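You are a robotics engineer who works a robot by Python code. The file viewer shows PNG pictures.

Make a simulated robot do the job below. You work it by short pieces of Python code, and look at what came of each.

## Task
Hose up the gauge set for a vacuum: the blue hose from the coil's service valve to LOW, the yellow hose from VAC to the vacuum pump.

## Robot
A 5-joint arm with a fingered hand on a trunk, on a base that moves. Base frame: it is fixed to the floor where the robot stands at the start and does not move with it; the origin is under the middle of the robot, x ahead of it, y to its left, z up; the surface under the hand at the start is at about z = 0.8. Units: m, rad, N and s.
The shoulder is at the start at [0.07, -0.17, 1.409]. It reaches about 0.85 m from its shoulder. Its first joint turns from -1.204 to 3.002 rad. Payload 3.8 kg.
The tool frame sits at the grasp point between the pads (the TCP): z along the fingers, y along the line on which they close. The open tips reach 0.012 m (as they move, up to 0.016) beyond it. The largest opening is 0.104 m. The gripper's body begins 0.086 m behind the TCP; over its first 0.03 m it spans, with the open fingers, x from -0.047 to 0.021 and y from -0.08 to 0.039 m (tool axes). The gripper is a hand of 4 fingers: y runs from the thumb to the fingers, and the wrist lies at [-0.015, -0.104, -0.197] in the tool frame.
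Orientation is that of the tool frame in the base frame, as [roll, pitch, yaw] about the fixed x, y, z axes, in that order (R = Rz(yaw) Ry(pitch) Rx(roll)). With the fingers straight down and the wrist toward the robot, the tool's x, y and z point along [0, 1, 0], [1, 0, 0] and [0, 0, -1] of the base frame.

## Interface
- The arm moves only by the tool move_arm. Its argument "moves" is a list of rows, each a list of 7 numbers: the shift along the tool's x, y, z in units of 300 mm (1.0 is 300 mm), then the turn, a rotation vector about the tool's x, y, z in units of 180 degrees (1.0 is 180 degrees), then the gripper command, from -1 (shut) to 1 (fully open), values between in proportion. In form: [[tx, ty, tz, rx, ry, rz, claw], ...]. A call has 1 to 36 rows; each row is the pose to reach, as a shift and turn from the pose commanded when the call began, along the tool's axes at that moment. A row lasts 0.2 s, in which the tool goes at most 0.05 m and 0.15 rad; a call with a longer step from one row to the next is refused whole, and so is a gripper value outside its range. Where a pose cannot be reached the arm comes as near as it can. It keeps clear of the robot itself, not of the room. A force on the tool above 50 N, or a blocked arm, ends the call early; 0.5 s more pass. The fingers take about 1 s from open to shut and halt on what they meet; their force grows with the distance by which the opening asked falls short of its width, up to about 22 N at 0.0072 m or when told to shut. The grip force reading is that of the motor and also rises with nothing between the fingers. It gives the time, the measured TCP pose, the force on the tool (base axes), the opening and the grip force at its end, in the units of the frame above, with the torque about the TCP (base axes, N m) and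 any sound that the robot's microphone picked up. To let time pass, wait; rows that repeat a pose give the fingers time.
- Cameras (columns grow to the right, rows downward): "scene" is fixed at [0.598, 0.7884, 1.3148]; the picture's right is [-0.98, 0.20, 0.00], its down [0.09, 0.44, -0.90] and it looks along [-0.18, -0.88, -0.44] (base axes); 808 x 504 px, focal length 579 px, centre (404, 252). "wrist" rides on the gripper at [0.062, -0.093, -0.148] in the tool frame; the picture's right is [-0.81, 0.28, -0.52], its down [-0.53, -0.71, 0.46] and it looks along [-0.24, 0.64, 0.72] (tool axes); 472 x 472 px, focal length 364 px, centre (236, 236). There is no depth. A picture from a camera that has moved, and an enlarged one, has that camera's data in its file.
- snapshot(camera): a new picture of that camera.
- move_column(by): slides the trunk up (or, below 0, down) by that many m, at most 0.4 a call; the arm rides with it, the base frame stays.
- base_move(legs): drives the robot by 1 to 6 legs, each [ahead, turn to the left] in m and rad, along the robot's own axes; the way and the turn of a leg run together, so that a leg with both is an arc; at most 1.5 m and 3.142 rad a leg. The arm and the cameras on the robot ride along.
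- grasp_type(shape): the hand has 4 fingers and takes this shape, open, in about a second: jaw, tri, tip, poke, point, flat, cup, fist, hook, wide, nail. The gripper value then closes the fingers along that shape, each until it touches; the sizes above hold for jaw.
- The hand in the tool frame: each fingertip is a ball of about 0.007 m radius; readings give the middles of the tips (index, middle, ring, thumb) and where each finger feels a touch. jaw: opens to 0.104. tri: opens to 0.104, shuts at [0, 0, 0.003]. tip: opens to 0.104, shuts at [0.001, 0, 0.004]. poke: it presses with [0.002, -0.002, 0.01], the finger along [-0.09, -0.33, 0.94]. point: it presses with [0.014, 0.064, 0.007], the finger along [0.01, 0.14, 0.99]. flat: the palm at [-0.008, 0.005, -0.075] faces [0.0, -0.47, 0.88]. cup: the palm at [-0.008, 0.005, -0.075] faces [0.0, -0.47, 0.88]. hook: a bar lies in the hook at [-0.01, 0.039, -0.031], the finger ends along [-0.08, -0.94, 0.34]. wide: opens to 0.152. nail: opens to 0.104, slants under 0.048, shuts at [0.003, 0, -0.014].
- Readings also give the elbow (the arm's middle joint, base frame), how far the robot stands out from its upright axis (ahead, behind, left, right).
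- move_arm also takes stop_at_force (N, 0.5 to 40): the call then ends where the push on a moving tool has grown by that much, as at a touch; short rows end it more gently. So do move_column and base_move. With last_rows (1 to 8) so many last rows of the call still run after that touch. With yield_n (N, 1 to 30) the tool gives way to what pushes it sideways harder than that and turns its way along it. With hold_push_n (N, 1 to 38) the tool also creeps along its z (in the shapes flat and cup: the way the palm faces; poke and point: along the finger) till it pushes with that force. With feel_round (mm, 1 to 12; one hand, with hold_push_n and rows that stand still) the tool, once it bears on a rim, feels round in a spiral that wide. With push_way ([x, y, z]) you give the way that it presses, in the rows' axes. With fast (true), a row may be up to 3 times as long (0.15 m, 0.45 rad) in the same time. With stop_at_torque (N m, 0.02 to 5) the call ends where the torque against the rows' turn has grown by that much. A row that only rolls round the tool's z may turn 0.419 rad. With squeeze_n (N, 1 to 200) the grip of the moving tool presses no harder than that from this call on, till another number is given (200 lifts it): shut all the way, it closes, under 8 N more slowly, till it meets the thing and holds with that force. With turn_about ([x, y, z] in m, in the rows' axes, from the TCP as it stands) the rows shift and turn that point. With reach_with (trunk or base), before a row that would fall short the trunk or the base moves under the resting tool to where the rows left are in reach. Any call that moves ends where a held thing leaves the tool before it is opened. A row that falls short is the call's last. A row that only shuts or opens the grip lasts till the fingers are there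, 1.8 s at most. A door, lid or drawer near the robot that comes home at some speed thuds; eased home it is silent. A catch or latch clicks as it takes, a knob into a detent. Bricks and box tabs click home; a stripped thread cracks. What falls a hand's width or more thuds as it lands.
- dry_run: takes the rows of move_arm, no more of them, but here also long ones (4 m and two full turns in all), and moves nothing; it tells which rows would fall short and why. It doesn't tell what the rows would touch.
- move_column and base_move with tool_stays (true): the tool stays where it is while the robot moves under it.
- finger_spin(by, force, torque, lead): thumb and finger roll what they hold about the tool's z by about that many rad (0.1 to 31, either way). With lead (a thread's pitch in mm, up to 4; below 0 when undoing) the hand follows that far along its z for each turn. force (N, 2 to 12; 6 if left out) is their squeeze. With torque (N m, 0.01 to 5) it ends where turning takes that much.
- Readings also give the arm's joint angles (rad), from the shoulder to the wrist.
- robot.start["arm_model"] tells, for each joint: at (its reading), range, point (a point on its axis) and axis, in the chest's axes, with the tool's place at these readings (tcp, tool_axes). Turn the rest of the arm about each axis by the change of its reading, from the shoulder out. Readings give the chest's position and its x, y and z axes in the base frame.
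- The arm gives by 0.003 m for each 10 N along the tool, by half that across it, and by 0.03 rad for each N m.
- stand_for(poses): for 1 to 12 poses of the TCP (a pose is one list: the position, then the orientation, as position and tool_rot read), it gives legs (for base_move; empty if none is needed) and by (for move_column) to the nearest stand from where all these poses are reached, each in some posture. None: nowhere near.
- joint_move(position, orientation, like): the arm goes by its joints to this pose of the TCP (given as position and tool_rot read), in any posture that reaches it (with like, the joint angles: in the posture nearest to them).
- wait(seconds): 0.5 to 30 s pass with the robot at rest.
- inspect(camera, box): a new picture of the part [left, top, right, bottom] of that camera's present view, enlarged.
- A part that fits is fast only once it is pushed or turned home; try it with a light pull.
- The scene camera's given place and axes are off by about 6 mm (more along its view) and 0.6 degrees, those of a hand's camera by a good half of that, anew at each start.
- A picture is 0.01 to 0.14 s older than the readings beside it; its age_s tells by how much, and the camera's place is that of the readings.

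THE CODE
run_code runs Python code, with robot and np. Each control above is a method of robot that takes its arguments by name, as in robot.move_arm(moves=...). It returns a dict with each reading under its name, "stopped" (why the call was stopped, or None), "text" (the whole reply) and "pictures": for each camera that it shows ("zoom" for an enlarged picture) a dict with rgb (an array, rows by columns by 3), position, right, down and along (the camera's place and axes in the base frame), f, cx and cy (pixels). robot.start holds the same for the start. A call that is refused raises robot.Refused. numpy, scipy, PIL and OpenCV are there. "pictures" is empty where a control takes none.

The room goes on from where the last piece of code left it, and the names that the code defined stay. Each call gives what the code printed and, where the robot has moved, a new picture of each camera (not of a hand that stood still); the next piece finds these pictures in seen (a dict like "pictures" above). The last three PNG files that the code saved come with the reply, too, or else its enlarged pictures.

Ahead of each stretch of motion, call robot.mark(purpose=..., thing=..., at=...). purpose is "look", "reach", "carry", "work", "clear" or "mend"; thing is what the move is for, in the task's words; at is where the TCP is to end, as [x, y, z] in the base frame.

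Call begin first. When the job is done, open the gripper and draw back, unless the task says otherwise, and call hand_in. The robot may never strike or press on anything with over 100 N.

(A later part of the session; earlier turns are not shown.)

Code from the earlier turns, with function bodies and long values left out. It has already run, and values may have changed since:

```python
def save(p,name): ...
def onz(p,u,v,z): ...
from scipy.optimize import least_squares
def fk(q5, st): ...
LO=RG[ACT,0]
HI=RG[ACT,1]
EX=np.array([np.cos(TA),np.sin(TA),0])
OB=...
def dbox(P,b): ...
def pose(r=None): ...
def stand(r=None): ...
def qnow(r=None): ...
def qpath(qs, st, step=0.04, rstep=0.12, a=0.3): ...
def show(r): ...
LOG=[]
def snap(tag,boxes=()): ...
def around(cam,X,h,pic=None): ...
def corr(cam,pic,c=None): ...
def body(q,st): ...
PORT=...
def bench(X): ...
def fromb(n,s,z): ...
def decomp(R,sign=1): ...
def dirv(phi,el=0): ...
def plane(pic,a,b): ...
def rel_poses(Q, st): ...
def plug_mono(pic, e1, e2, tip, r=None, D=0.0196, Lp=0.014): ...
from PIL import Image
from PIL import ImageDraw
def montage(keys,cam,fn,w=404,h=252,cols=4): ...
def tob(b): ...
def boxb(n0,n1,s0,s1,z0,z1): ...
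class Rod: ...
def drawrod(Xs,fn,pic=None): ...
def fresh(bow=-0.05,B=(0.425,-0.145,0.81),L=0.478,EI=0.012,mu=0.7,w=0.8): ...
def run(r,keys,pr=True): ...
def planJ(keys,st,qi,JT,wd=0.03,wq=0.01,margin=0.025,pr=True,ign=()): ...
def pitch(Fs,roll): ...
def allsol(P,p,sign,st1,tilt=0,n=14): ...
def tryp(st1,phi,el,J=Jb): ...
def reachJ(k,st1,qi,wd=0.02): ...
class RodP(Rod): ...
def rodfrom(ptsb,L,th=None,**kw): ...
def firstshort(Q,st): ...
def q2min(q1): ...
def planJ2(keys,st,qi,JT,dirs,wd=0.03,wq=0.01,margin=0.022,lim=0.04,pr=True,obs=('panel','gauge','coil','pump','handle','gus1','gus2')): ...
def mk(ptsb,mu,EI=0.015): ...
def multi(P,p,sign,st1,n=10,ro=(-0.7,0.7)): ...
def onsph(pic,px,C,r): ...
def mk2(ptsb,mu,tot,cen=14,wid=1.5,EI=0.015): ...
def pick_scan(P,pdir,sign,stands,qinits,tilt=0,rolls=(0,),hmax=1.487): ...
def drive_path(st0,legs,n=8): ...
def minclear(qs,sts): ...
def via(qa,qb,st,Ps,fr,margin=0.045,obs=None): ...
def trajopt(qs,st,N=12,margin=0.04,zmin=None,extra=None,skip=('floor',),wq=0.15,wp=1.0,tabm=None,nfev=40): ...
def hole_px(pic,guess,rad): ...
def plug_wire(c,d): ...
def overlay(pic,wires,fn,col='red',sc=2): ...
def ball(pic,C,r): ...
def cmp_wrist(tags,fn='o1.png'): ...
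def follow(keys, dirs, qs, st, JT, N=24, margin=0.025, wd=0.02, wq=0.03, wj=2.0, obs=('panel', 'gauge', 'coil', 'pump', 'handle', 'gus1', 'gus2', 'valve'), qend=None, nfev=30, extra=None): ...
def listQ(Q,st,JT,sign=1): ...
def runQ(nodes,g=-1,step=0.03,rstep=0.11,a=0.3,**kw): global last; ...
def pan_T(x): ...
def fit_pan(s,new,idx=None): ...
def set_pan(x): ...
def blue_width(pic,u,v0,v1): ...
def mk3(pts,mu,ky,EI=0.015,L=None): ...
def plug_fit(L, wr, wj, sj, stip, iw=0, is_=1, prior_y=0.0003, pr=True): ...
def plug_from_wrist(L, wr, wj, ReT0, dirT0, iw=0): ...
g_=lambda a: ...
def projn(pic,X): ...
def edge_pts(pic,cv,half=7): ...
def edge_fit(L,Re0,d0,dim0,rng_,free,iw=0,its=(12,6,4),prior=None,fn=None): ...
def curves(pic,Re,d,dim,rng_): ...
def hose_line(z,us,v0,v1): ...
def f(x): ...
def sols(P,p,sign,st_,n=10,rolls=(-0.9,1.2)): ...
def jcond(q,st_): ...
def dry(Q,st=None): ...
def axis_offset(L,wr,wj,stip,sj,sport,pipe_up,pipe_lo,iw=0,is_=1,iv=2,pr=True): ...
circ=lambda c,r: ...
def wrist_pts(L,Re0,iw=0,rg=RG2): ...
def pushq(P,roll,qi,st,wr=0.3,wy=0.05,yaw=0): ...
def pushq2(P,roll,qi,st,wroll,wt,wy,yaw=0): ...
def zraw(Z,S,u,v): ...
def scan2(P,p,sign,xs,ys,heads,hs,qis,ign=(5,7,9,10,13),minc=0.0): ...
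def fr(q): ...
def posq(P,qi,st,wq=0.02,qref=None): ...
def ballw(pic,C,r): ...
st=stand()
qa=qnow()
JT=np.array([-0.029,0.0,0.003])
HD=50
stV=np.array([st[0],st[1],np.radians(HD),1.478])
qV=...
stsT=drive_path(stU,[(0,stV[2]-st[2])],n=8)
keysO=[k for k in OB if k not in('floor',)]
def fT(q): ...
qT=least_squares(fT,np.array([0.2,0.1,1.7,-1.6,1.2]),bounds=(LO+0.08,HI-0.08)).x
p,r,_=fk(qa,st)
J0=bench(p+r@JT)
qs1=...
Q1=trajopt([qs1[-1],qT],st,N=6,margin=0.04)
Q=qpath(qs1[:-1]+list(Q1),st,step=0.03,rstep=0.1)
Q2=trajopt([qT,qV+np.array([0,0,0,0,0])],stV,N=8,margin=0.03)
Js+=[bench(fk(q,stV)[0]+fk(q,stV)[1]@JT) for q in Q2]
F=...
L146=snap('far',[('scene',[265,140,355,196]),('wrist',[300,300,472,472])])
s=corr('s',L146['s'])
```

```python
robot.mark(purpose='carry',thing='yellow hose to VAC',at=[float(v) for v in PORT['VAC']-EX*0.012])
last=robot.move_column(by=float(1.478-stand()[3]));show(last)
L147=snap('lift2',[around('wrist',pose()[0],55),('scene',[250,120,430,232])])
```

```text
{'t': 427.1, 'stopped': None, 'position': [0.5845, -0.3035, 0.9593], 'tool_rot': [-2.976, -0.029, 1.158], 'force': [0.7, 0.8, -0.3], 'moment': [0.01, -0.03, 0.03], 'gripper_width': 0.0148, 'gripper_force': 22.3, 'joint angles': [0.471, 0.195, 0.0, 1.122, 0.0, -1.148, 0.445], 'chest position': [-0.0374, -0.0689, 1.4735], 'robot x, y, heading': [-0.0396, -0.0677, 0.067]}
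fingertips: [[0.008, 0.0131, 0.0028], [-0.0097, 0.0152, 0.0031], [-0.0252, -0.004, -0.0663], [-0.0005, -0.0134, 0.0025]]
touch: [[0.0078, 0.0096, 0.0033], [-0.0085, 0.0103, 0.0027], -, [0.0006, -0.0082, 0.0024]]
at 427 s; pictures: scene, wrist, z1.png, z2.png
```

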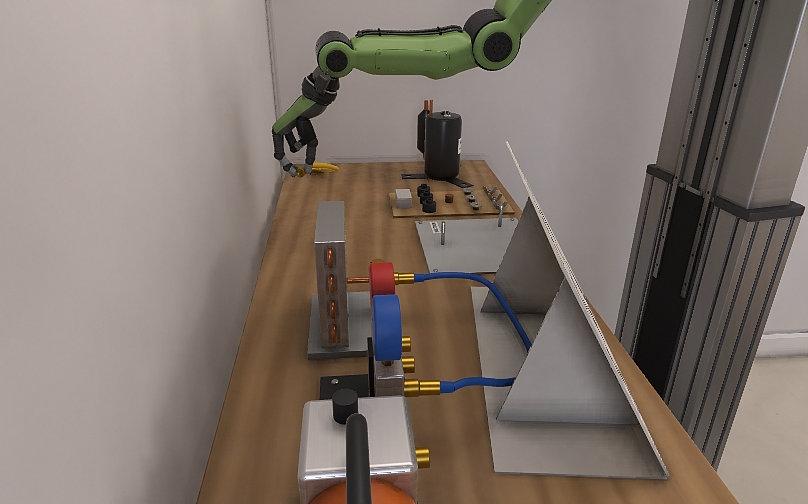

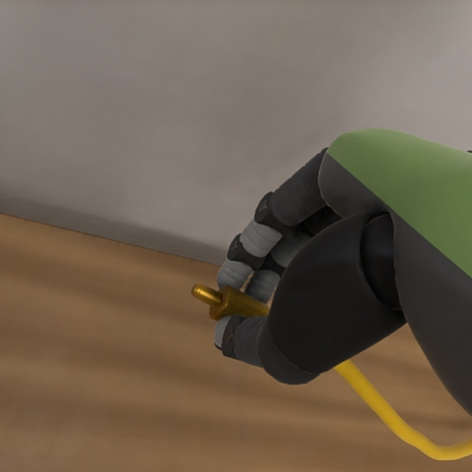

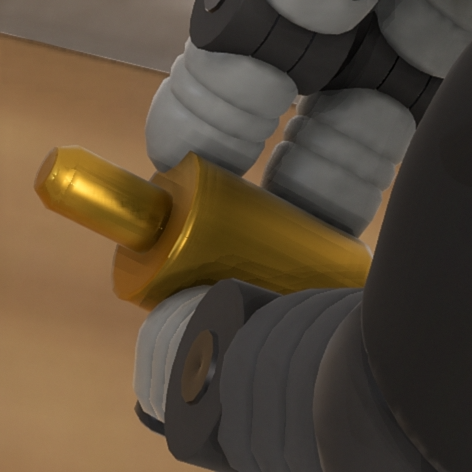

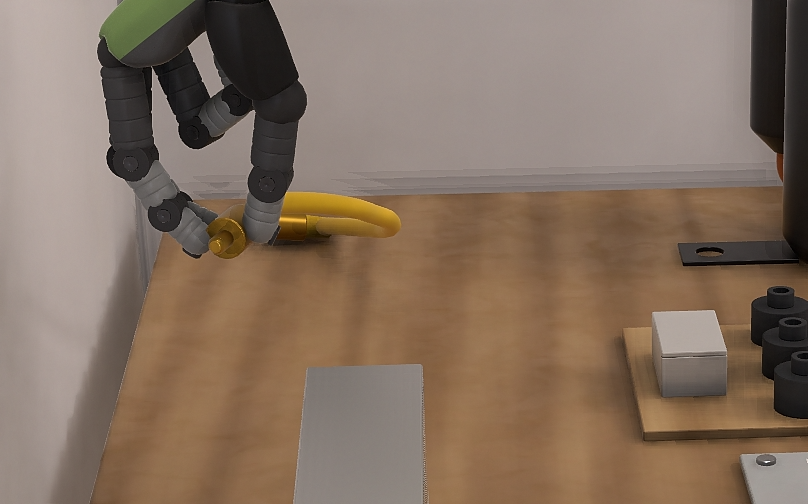

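```python
st=stand();qa=qnow();print(last['trunk travel left (down, up)'])
Q1=trajopt([qa,qT],st,N=6,margin=0.04)
robot.mark(purpose='carry',thing='yellow hose to VAC',at=[float(v) for v in PORT['VAC']-EX*0.012])
ok=runQ(list(Q1[1:]),g=-1,step=0.02,rstep=0.08)
L148=snap('qT',[around('wrist',pose()[0],55),('scene',[250,100,520,268])])
```

```text
[-0.928, 0.012]
14 rows; end [ 0.4706 -0.2236  1.0281] [ 0.33  0.11  1.66 -1.93  1.26] {'wall': (0.05, 9)}
every row is in reach
{'t': 430.1, 'stopped': None, 'position': [0.4698, -0.2246, 1.0312], 'tool_rot': [-2.611, -0.019, 0.349], 'force': [0.1, -0.4, -0.7], 'moment': [0.04, -0.07, 0.05], 'gripper_width': 0.014, 'gripper_force': 22.4, 'joint angles': [0.332, 0.11, 0.0, 1.658, 0.0, -1.939, 1.262], 'chest position': [-0.0372, -0.0674, 1.4746], 'robot x, y, heading': [-0.0396, -0.0677, 0.067]}
fingertips: [[0.0092, 0.0114, 0.003], [-0.0089, 0.0153, 0.0044], [-0.0252, -0.004, -0.0663], [-0.002, -0.0124, 0.0018]]
touch: [[0.0086, 0.0082, 0.0025], [-0.008, 0.0108, 0.0035], -, [0.0, -0.0082, 0.0019]]
joints allow a turn about the tool's z of: [0.0, 0.0]
at 431 s; pictures: scene, wrist, z1.png, z2.png
```

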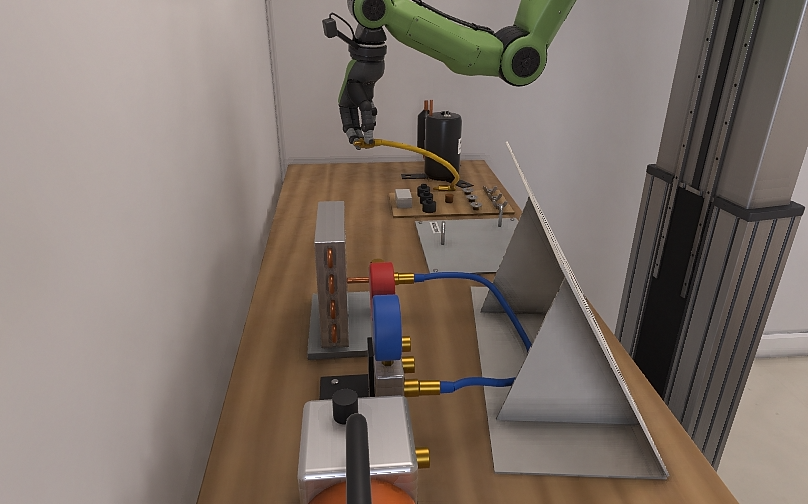

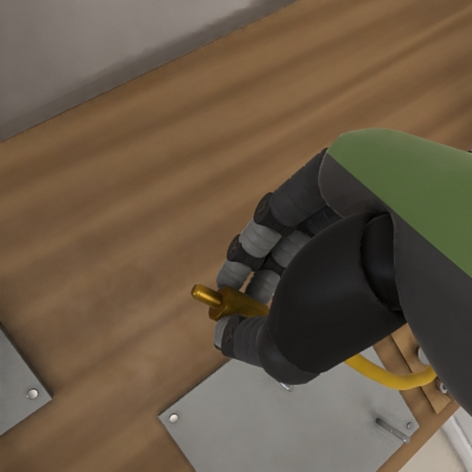

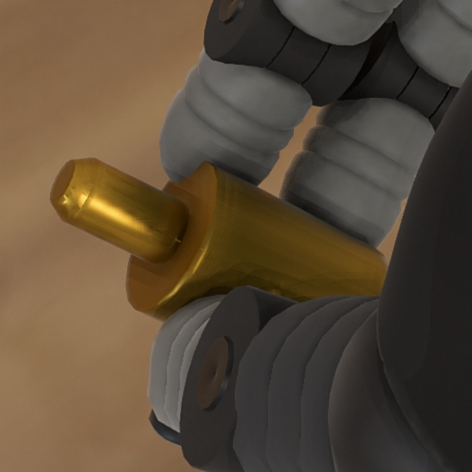

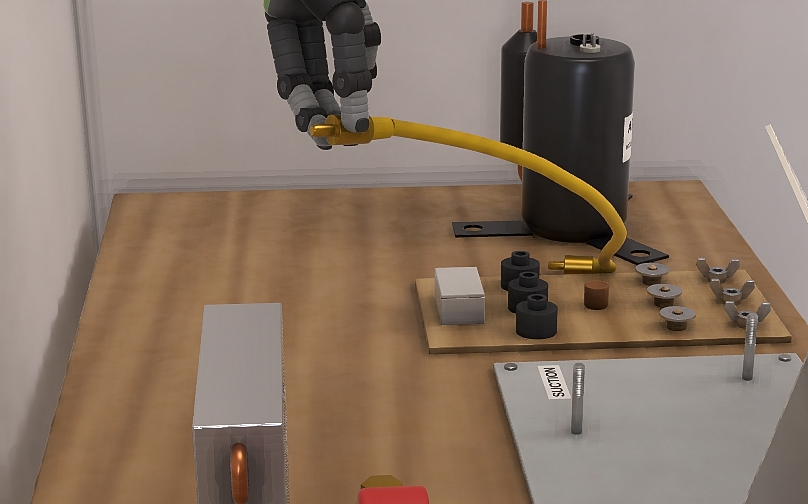

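```python
L149=snap('tail',[('scene',[385,150,525,237])])
s=corr('s',L148['z'][1])
for uv in ((549,265),(578,264),(612,266)): print(bench(onz(s,*uv,0.8097)).round(3))
a=L147['s']['rgb'].astype(float);b=L149['s']['rgb'].astype(float)
im=np.hstack([a[90:260,380:540],b[90:260,380:540],np.clip(np.abs(a-b)*4,0,255)[90:260,380:540]]).astype(np.uint8)
Image.fromarray(im).resize((1440,510),Image.LANCZOS).save('d.png')
st=stand();qa=qnow();p,r,_=fk(qa,st);J0=bench(p+r@JT);print(J0)
qs2=planJ2([(J0[0]+0.002,J0[1]-0.004,J0[2]),(J0[0]+0.002,J0[1]-0.004,J0[2])],st,qa,JT,[dirv(38,0),dirv(56,0)],wd=0.1,wq=0.005,obs=('coil',),lim=0.06)
stsT=drive_path(st,[(0,np.radians(HD)-st[2])],n=8);print(minclear([qs2[-1]],stsT))
for s_ in stsT:
    p,r,_=fk(qs2[-1],s_);print(bench(p+r@JT).round(3),[float(v) for v in decomp(r).values()])
```

```text
[ 0.309 -0.52   0.81 ]
[ 0.284 -0.52   0.81 ]
[ 0.257 -0.512  0.81 ]
[ 0.4636 -0.1859  1.0279]
(np.float64(0.4656433629968343), np.float64(-0.1899435450320223), np.float64(1.0278774049414514)) [ 0.35  0.1   1.63 -1.91  0.95] J [ 0.466 -0.19   1.028] {'phi': 38.0, 'tilt': 0.0, 'roll': 30.3} {}
(np.float64(0.4656433629968343), np.float64(-0.1899435450320223), np.float64(1.0278774049414514)) [ 0.34  0.08  1.64 -1.89  0.64] J [ 0.466 -0.19   1.028] {'phi': 56.0, 'tilt': 0.0, 'roll': 29.7} {}
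{'coil': (0.048, 10), 'panel': (0.047, 29), 'gauge': (0.045, 9)}
[ 0.466 -0.19   1.028] [56.0, 0.0, 29.7]
[ 0.476 -0.133  1.028] [62.5, 0.0, 29.7]
[ 0.48  -0.075  1.028] [69.0, 0.0, 29.7]
[ 0.477 -0.016  1.028] [75.6, 0.0, 29.7]
[0.467 0.041 1.028] [82.1, 0.0, 29.7]
[0.451 0.097 1.028] [88.7, 0.0, 29.7]
[0.429 0.151 1.028] [95.2, 0.0, 29.7]
[0.401 0.202 1.028] [101.8, 0.0, 29.7]
at 431 s; pictures: z1.png, d.png
```

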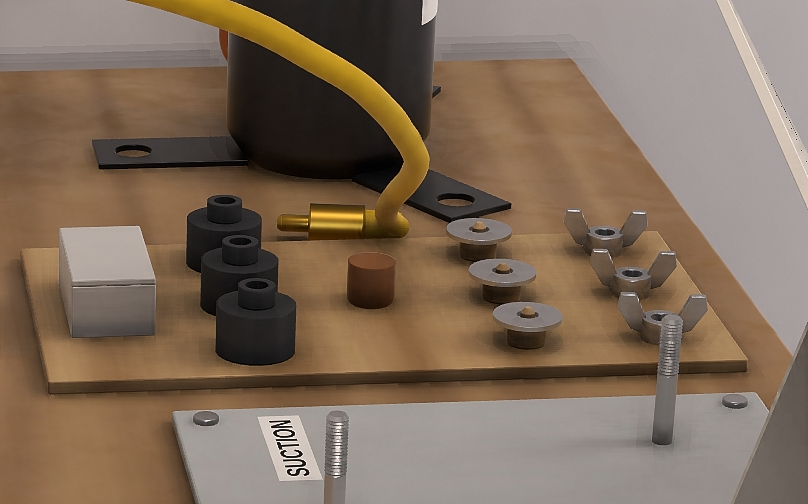

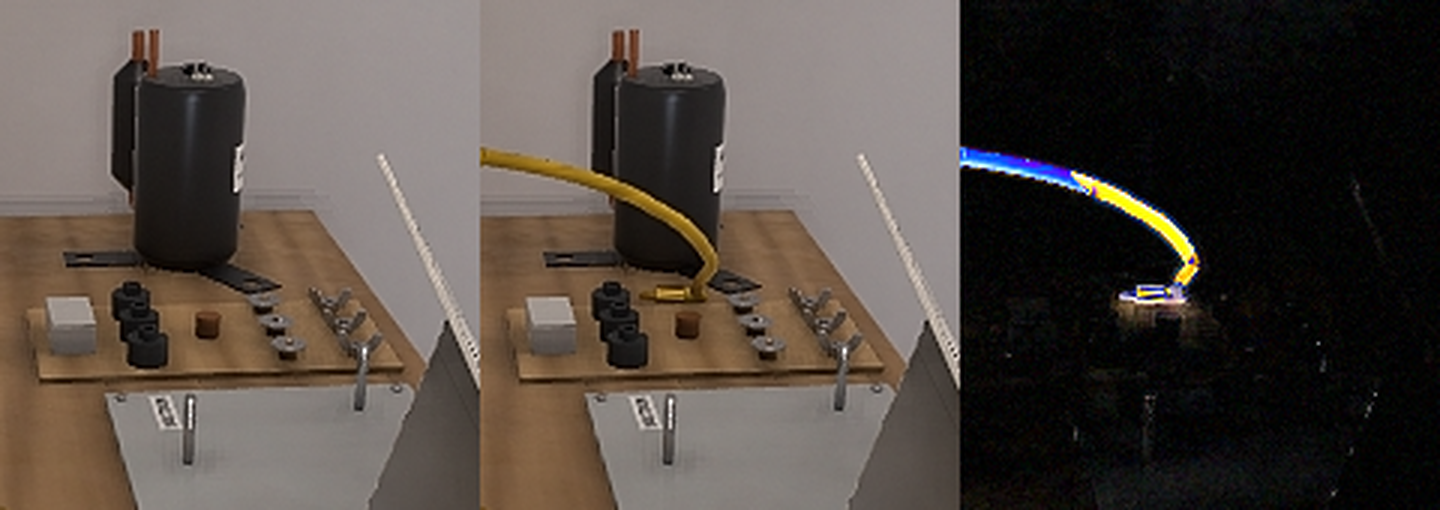

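```python
print(len(LOG));print([(i,L['tag'],L['r'].get('t')) for i,L in enumerate(LOG)])
def montage(idx,fn,box=(250,60,650,460),key='s',cols=4,sz=400):
    rows=(len(idx)+cols-1)//cols;im=Image.new('RGB',(cols*sz,rows*sz))
    for k,i in enumerate(idx):
        a=Image.fromarray(LOG[i][key]['rgb'].astype(np.uint8));a=(a.crop(box) if box else a).resize((sz,sz),Image.LANCZOS);ImageDraw.Draw(a).text((5,5),f"{i} {LOG[i]['tag']}",fill='red');im.paste(a,((k%cols)*sz,(k//cols)*sz))
    im.save(fn)
```

```text
151
[(0, 'hoverG1a', 4.4), (1, 'hoverG1b', 6.7), (2, 'G1c', 11.0), (3, 'G1d', 11.7), (4, 'G1d', 13.8), (5, 'lift1', 15.3), (6, 'pull1', 19.0), (7, 'lift2', 21.8), (8, 'gap', 22.8), (9, 'gap2', 28.7), (10, 'back1', 36.2), (11, 'down1', 41.4), (12, 'down2', 46.6), (13, 'down2', 46.6), (14, 'under1', 50.1), (15, 'floorhover', 53.7), (16, 'floor2', 56.3), (17, 'floor3', 60.3), (18, 'floor4', 66.0), (19, 'out1', 71.2), (20, 'out2', 76.7), (21, 'up1', 84.3), (22, 'up2', 92.4), (23, 'in1', 98.7), (24, 'hovH', 105.1), (25, 'atH', 106.8), (26, 'liftH', 111.7), (27, 'swingH', 116.4), (28, 'lowH', 118.8), (29, 'relH', 121.7), (30, 'hovA', 126.6), (31, 'A2', 130.5), (32, 'A3', 132.0), (33, 'A4', 133.3), (34, 'A5', 135.3), (35, 'A6', 138.3), (36, 'A7', 144.1), (37, 'preLOW', 148.9), (38, 'preLOW2', 150.3), (39, 'inLOW', 151.9), (40, 'inLOW2', 153.8), (41, 'inLOW3', 155.2), (42, 'unload', 156.1), (43, 'slid', 158.3), (44, 'regrip', 160.1), (45, 'pullLOW', 163.6), (46, 'afterLOW', 169.3), (47, 'hovB', 171.1), (48, 'B2', 174.3), (49, 'B3', 176.2), (50, 'B4', 177.9), (51, '50', 177.9), (52, '51', 179.8), (53, '52', 181.3), (54, '53', 192.0), (55, '54', 195.9), (56, '55', 196.4), (57, 'SV', 196.4), (58, '56', 200.3), (59, '57', 202.8), (60, '58', 204.0), (61, '59', 204.0), (62, '60', 209.3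), (63, '61', 213.1), (64, '62', 216.4), (65, '63', 218.1), (66, '64', 221.4), (67, '65', 226.1), (68, '66', 231.2), (69, '67', 231.2), (70, '68', 231.2), (71, '69', 248.0), (72, '70', 256.0), (73, '71', 256.0), (74, '72', 260.9), (75, '73', 264.3), (76, '74', 267.8), (77, '75', 267.8), (78, '76', 280.2), (79, '77', 282.1), (80, '78', 284.4), (81, '79', 284.4), (82, '80', 288.6), (83, '81', 294.8), (84, '82', 298.4), (85, '83', 305.1), (86, '84', 307.7), (87, '85', 311.1), (88, '86', 320.9), (89, '87', 320.9), (90, 'L90', 320.9), (91, 'L91', 325.9), (92, 'L92', 325.9), (93, 'L93', 328.1), (94, 'L94', 329.7), (95, 'L95', 331.4), (96, 'L96', 333.1), (97, 'L97', 335.9), (98, 'L98', 337.0), (99, 'L99', 340.5), (100, 'L100', 340.5), (101, 'L101', 345.7), (102, 'L102', 345.7), (103, 'L103', 348.6), (104, 'L104', 348.6), (105, 'L105', 348.6), (106, 'L106', 352.4), (107, 'L107', 352.4), (108, 'L108', 354.7), (109, 'L109', 356.4), (110, 'L110', 357.0), (111, 'L111', 359.4), (112, 'L112', 360.2), (113, 'L113', 361.9), (114, 'L114', 363.8), (115, 'L115', 366.7), (116, 'L116', 366.7), (117, 'L117', 368.3), (118, 'L118', 368.3), (119, 'L119', 370.8), (120, 'L120', 373.0), (121, 'L121', 373.0), (122, 'L122', 380.9), (123, 'L123', 382.9), (124, 'L124', 382.9), (125, 'L125', 383.7), (126, 'L126', 385.3), (127, 'L127', 388.5), (128, 'L128', 389.4), (129, 'L129', 390.3), (130, 'L130', 391.8), (131, 'L131', 393.5), (132, 'L132', 395.9), (133, 'L133', 396.4), (134, 'L134', 397.5), (135, 'now', 397.5), (136, 'prepush', 400.2), (137, 'prepush', 404.2), (138, 'pushed', 405.9), (139, 'yellow', 405.9), (140, 'turned', 411.4), (141, 'pre', 415.0), (142, 'pre2', 416.0), (143, 'at', 418.4), (144, 'near', 420.9), (145, 'shut', 421.7), (146, 'lift1', 425.2), (147, 'far', 425.2), (148, 'lift2', 427.1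), (149, 'qT', 430.1), (150, 'tail', 430.1)]
at 431 s; pictures: none, as the robot has not moved
```

```python
montage([30,34,35,36,37,46,47,53],'m1.png',box=(270,120,610,460))
montage([54,55,58,62,64,67,71,74],'m2.png',box=(270,120,610,460))
montage([78,82,85,88,99,101,115,122],'m3.png',box=(270,120,610,460))
```

```text
at 431 s; pictures: m1.png, m2.png, m3.png
```

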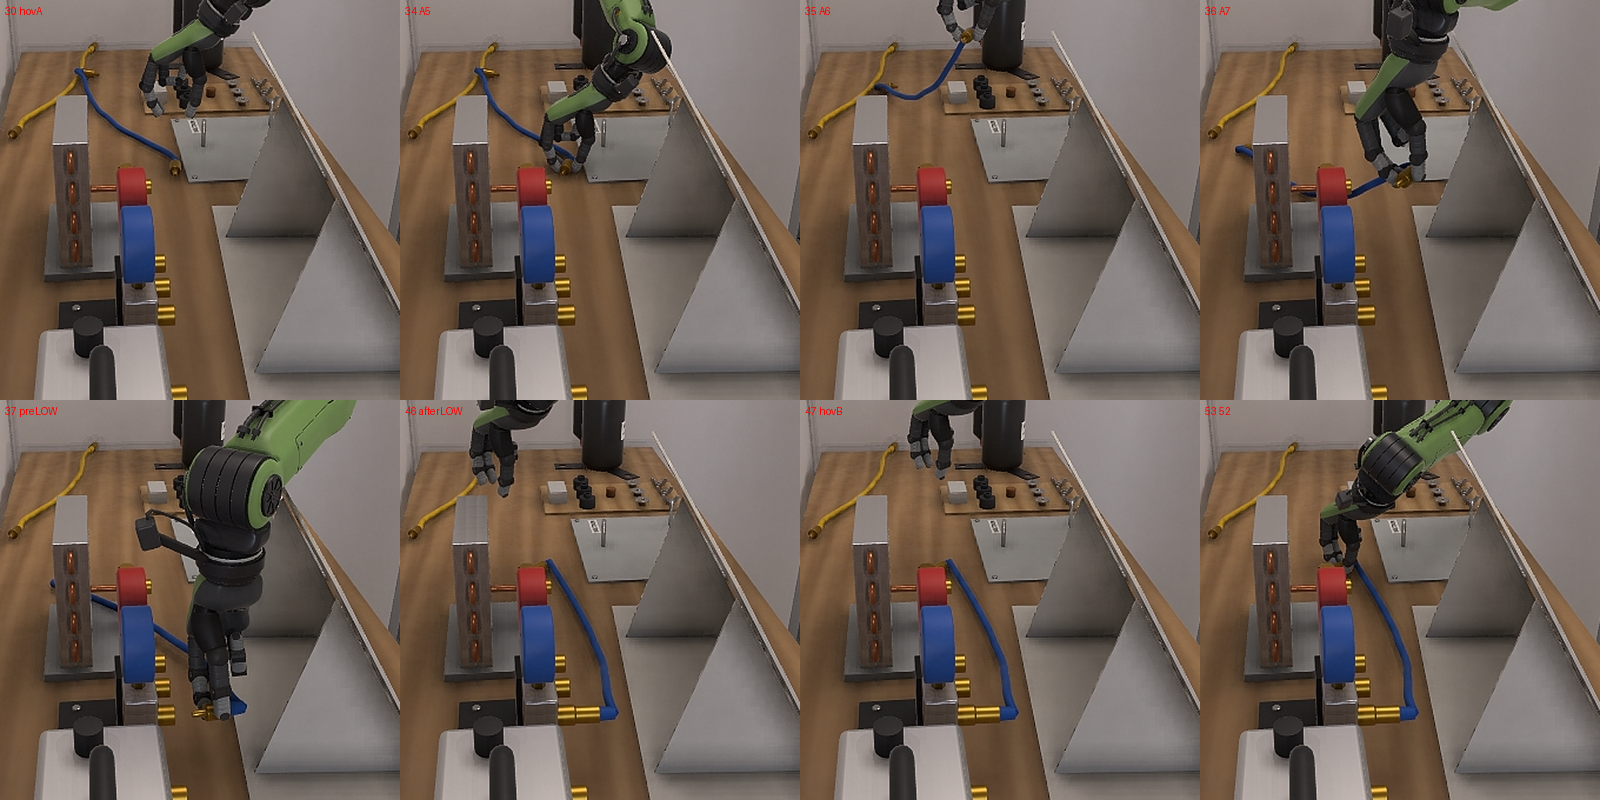

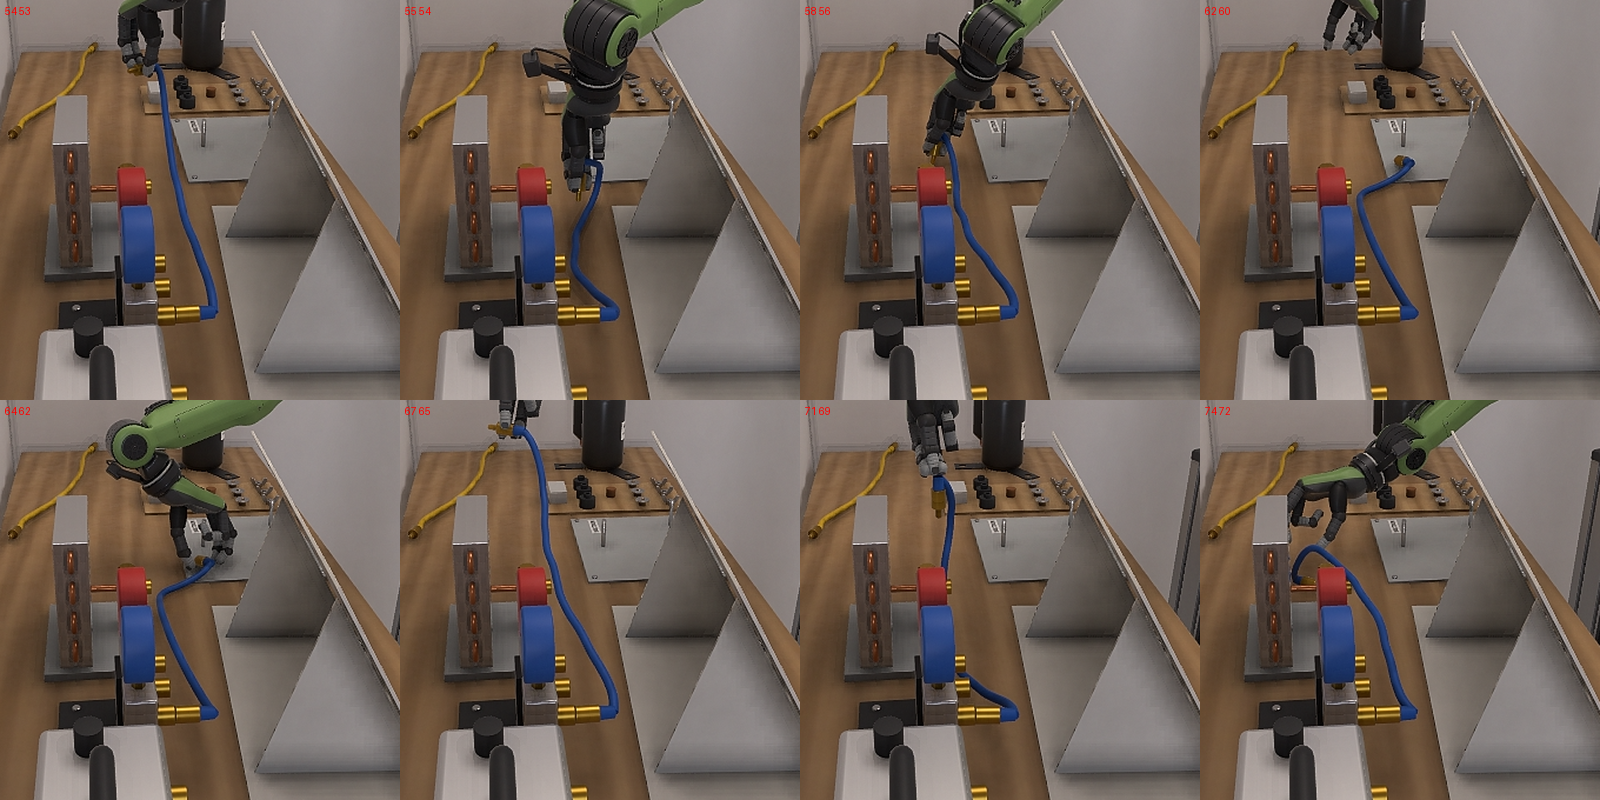

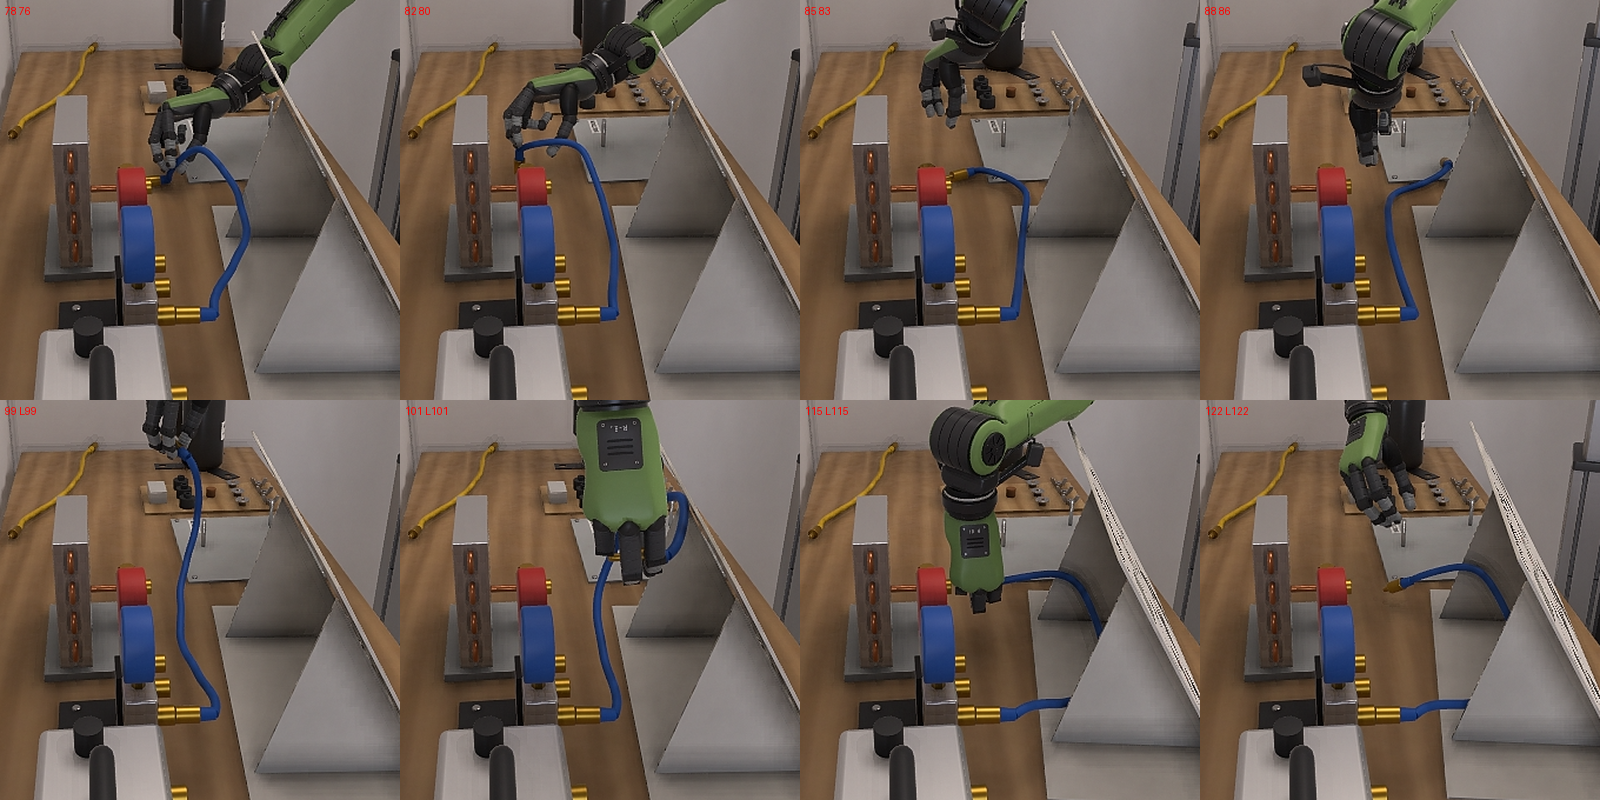

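```python
qs2=planJ2([(J0[0]+0.003,J0[1]-0.008,J0[2]),(J0[0]+0.006,J0[1]-0.010,J0[2])],st,qa,JT,[dirv(40,0),dirv(60,0)],wd=0.1,wq=0.005,obs=('coil',),lim=0.06,pr=False)
robot.mark(purpose='mend',thing='yellow hose tail behind the parts board',at=[float(v) for v in fk(qs2[-1],st)[0]])
ok=runQ(qs2[1:],g=-1,step=0.02,rstep=0.07)
L150=snap('back',[around('wrist',pose()[0],55),('scene',[250,100,520,268])])
```

```text
13 rows; end [ 0.4632 -0.218   1.0305] [ 0.34  0.09  1.65 -1.86  0.57] {}
every row is in reach
{'t': 434.1, 'stopped': None, 'position': [0.4613, -0.2184, 1.0298], 'tool_rot': [-2.65, -0.001, 1.049], 'force': [0.6, -0.7, -0.7], 'moment': [0.06, -0.07, 0.0], 'gripper_width': 0.0134, 'gripper_force': 22.3, 'joint angles': [0.335, 0.086, 0.0, 1.658, 0.0, -1.862, 0.571], 'chest position': [-0.037, -0.0673, 1.4746], 'robot x, y, heading': [-0.0396, -0.0677, 0.067]}
fingertips: [[0.0093, 0.0145, 0.0041], [-0.01, 0.0118, 0.0029], [-0.0252, -0.004, -0.0663], [0.0023, -0.0125, 0.0014]]
touch: [[0.0078, 0.0104, 0.0027], [-0.0096, 0.009, 0.0051], -, [0.002, -0.008, 0.0032]]
joints allow a turn about the tool's z of: [0.0, 0.0]
at 434 s; pictures: scene, wrist, z1.png, z2.png
```

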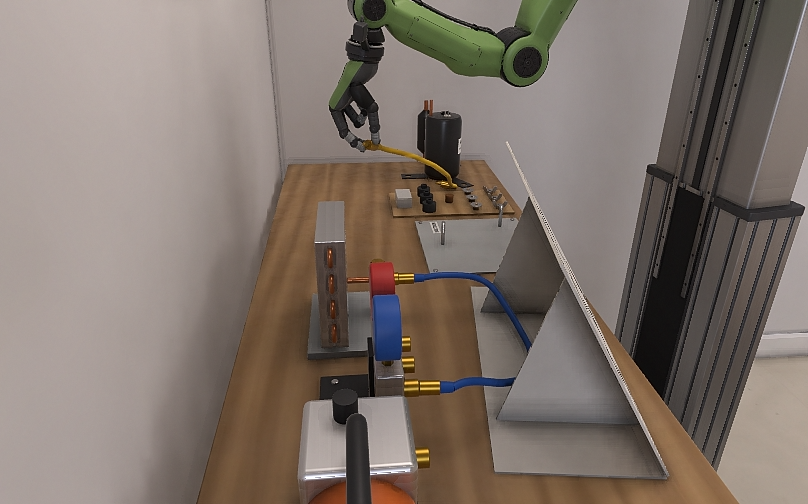

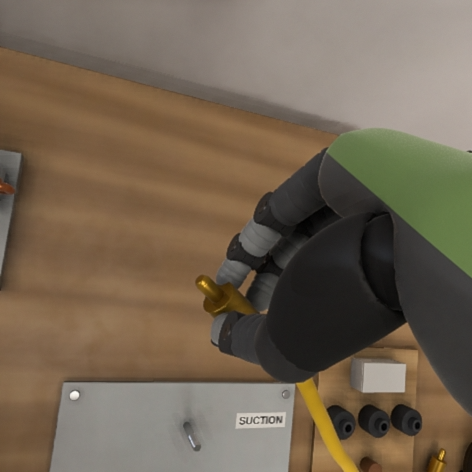

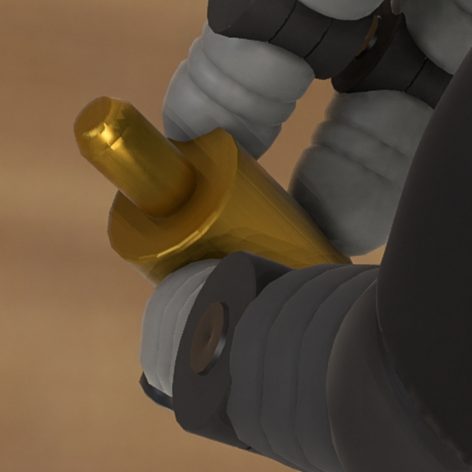

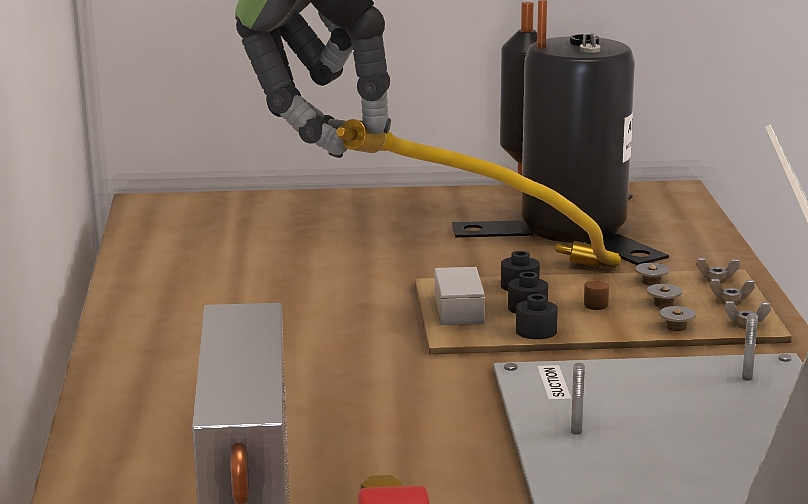

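```python
def cropm(items,fn,cols=4,sz=400):
    rows=(len(items)+cols-1)//cols;im=Image.new('RGB',(cols*sz,rows*sz))
    for k,(pic,box,lab) in enumerate(items):
        a=Image.fromarray(pic['rgb'].astype(np.uint8));a=(a.crop(box) if box else a).resize((sz,sz),Image.LANCZOS);ImageDraw.Draw(a).text((5,5),lab,fill='red');im.paste(a,((k%cols)*sz,(k//cols)*sz))
    im.save(fn)
cropm([(LOG[i]['w'],None,str(i)) for i in (46,47,48,49,54,55,62,63,64,65,67,85)],'m1.png')
cropm([(LOG[i]['w'],None,str(i)) for i in (88,90,91,93,99,101,103,106,115,119,122,123)],'m2.png')
save(robot.start['pictures']['scene'],'m3.png')
```

```text
at 434 s; pictures: m1.png, m2.png, m3.png
```

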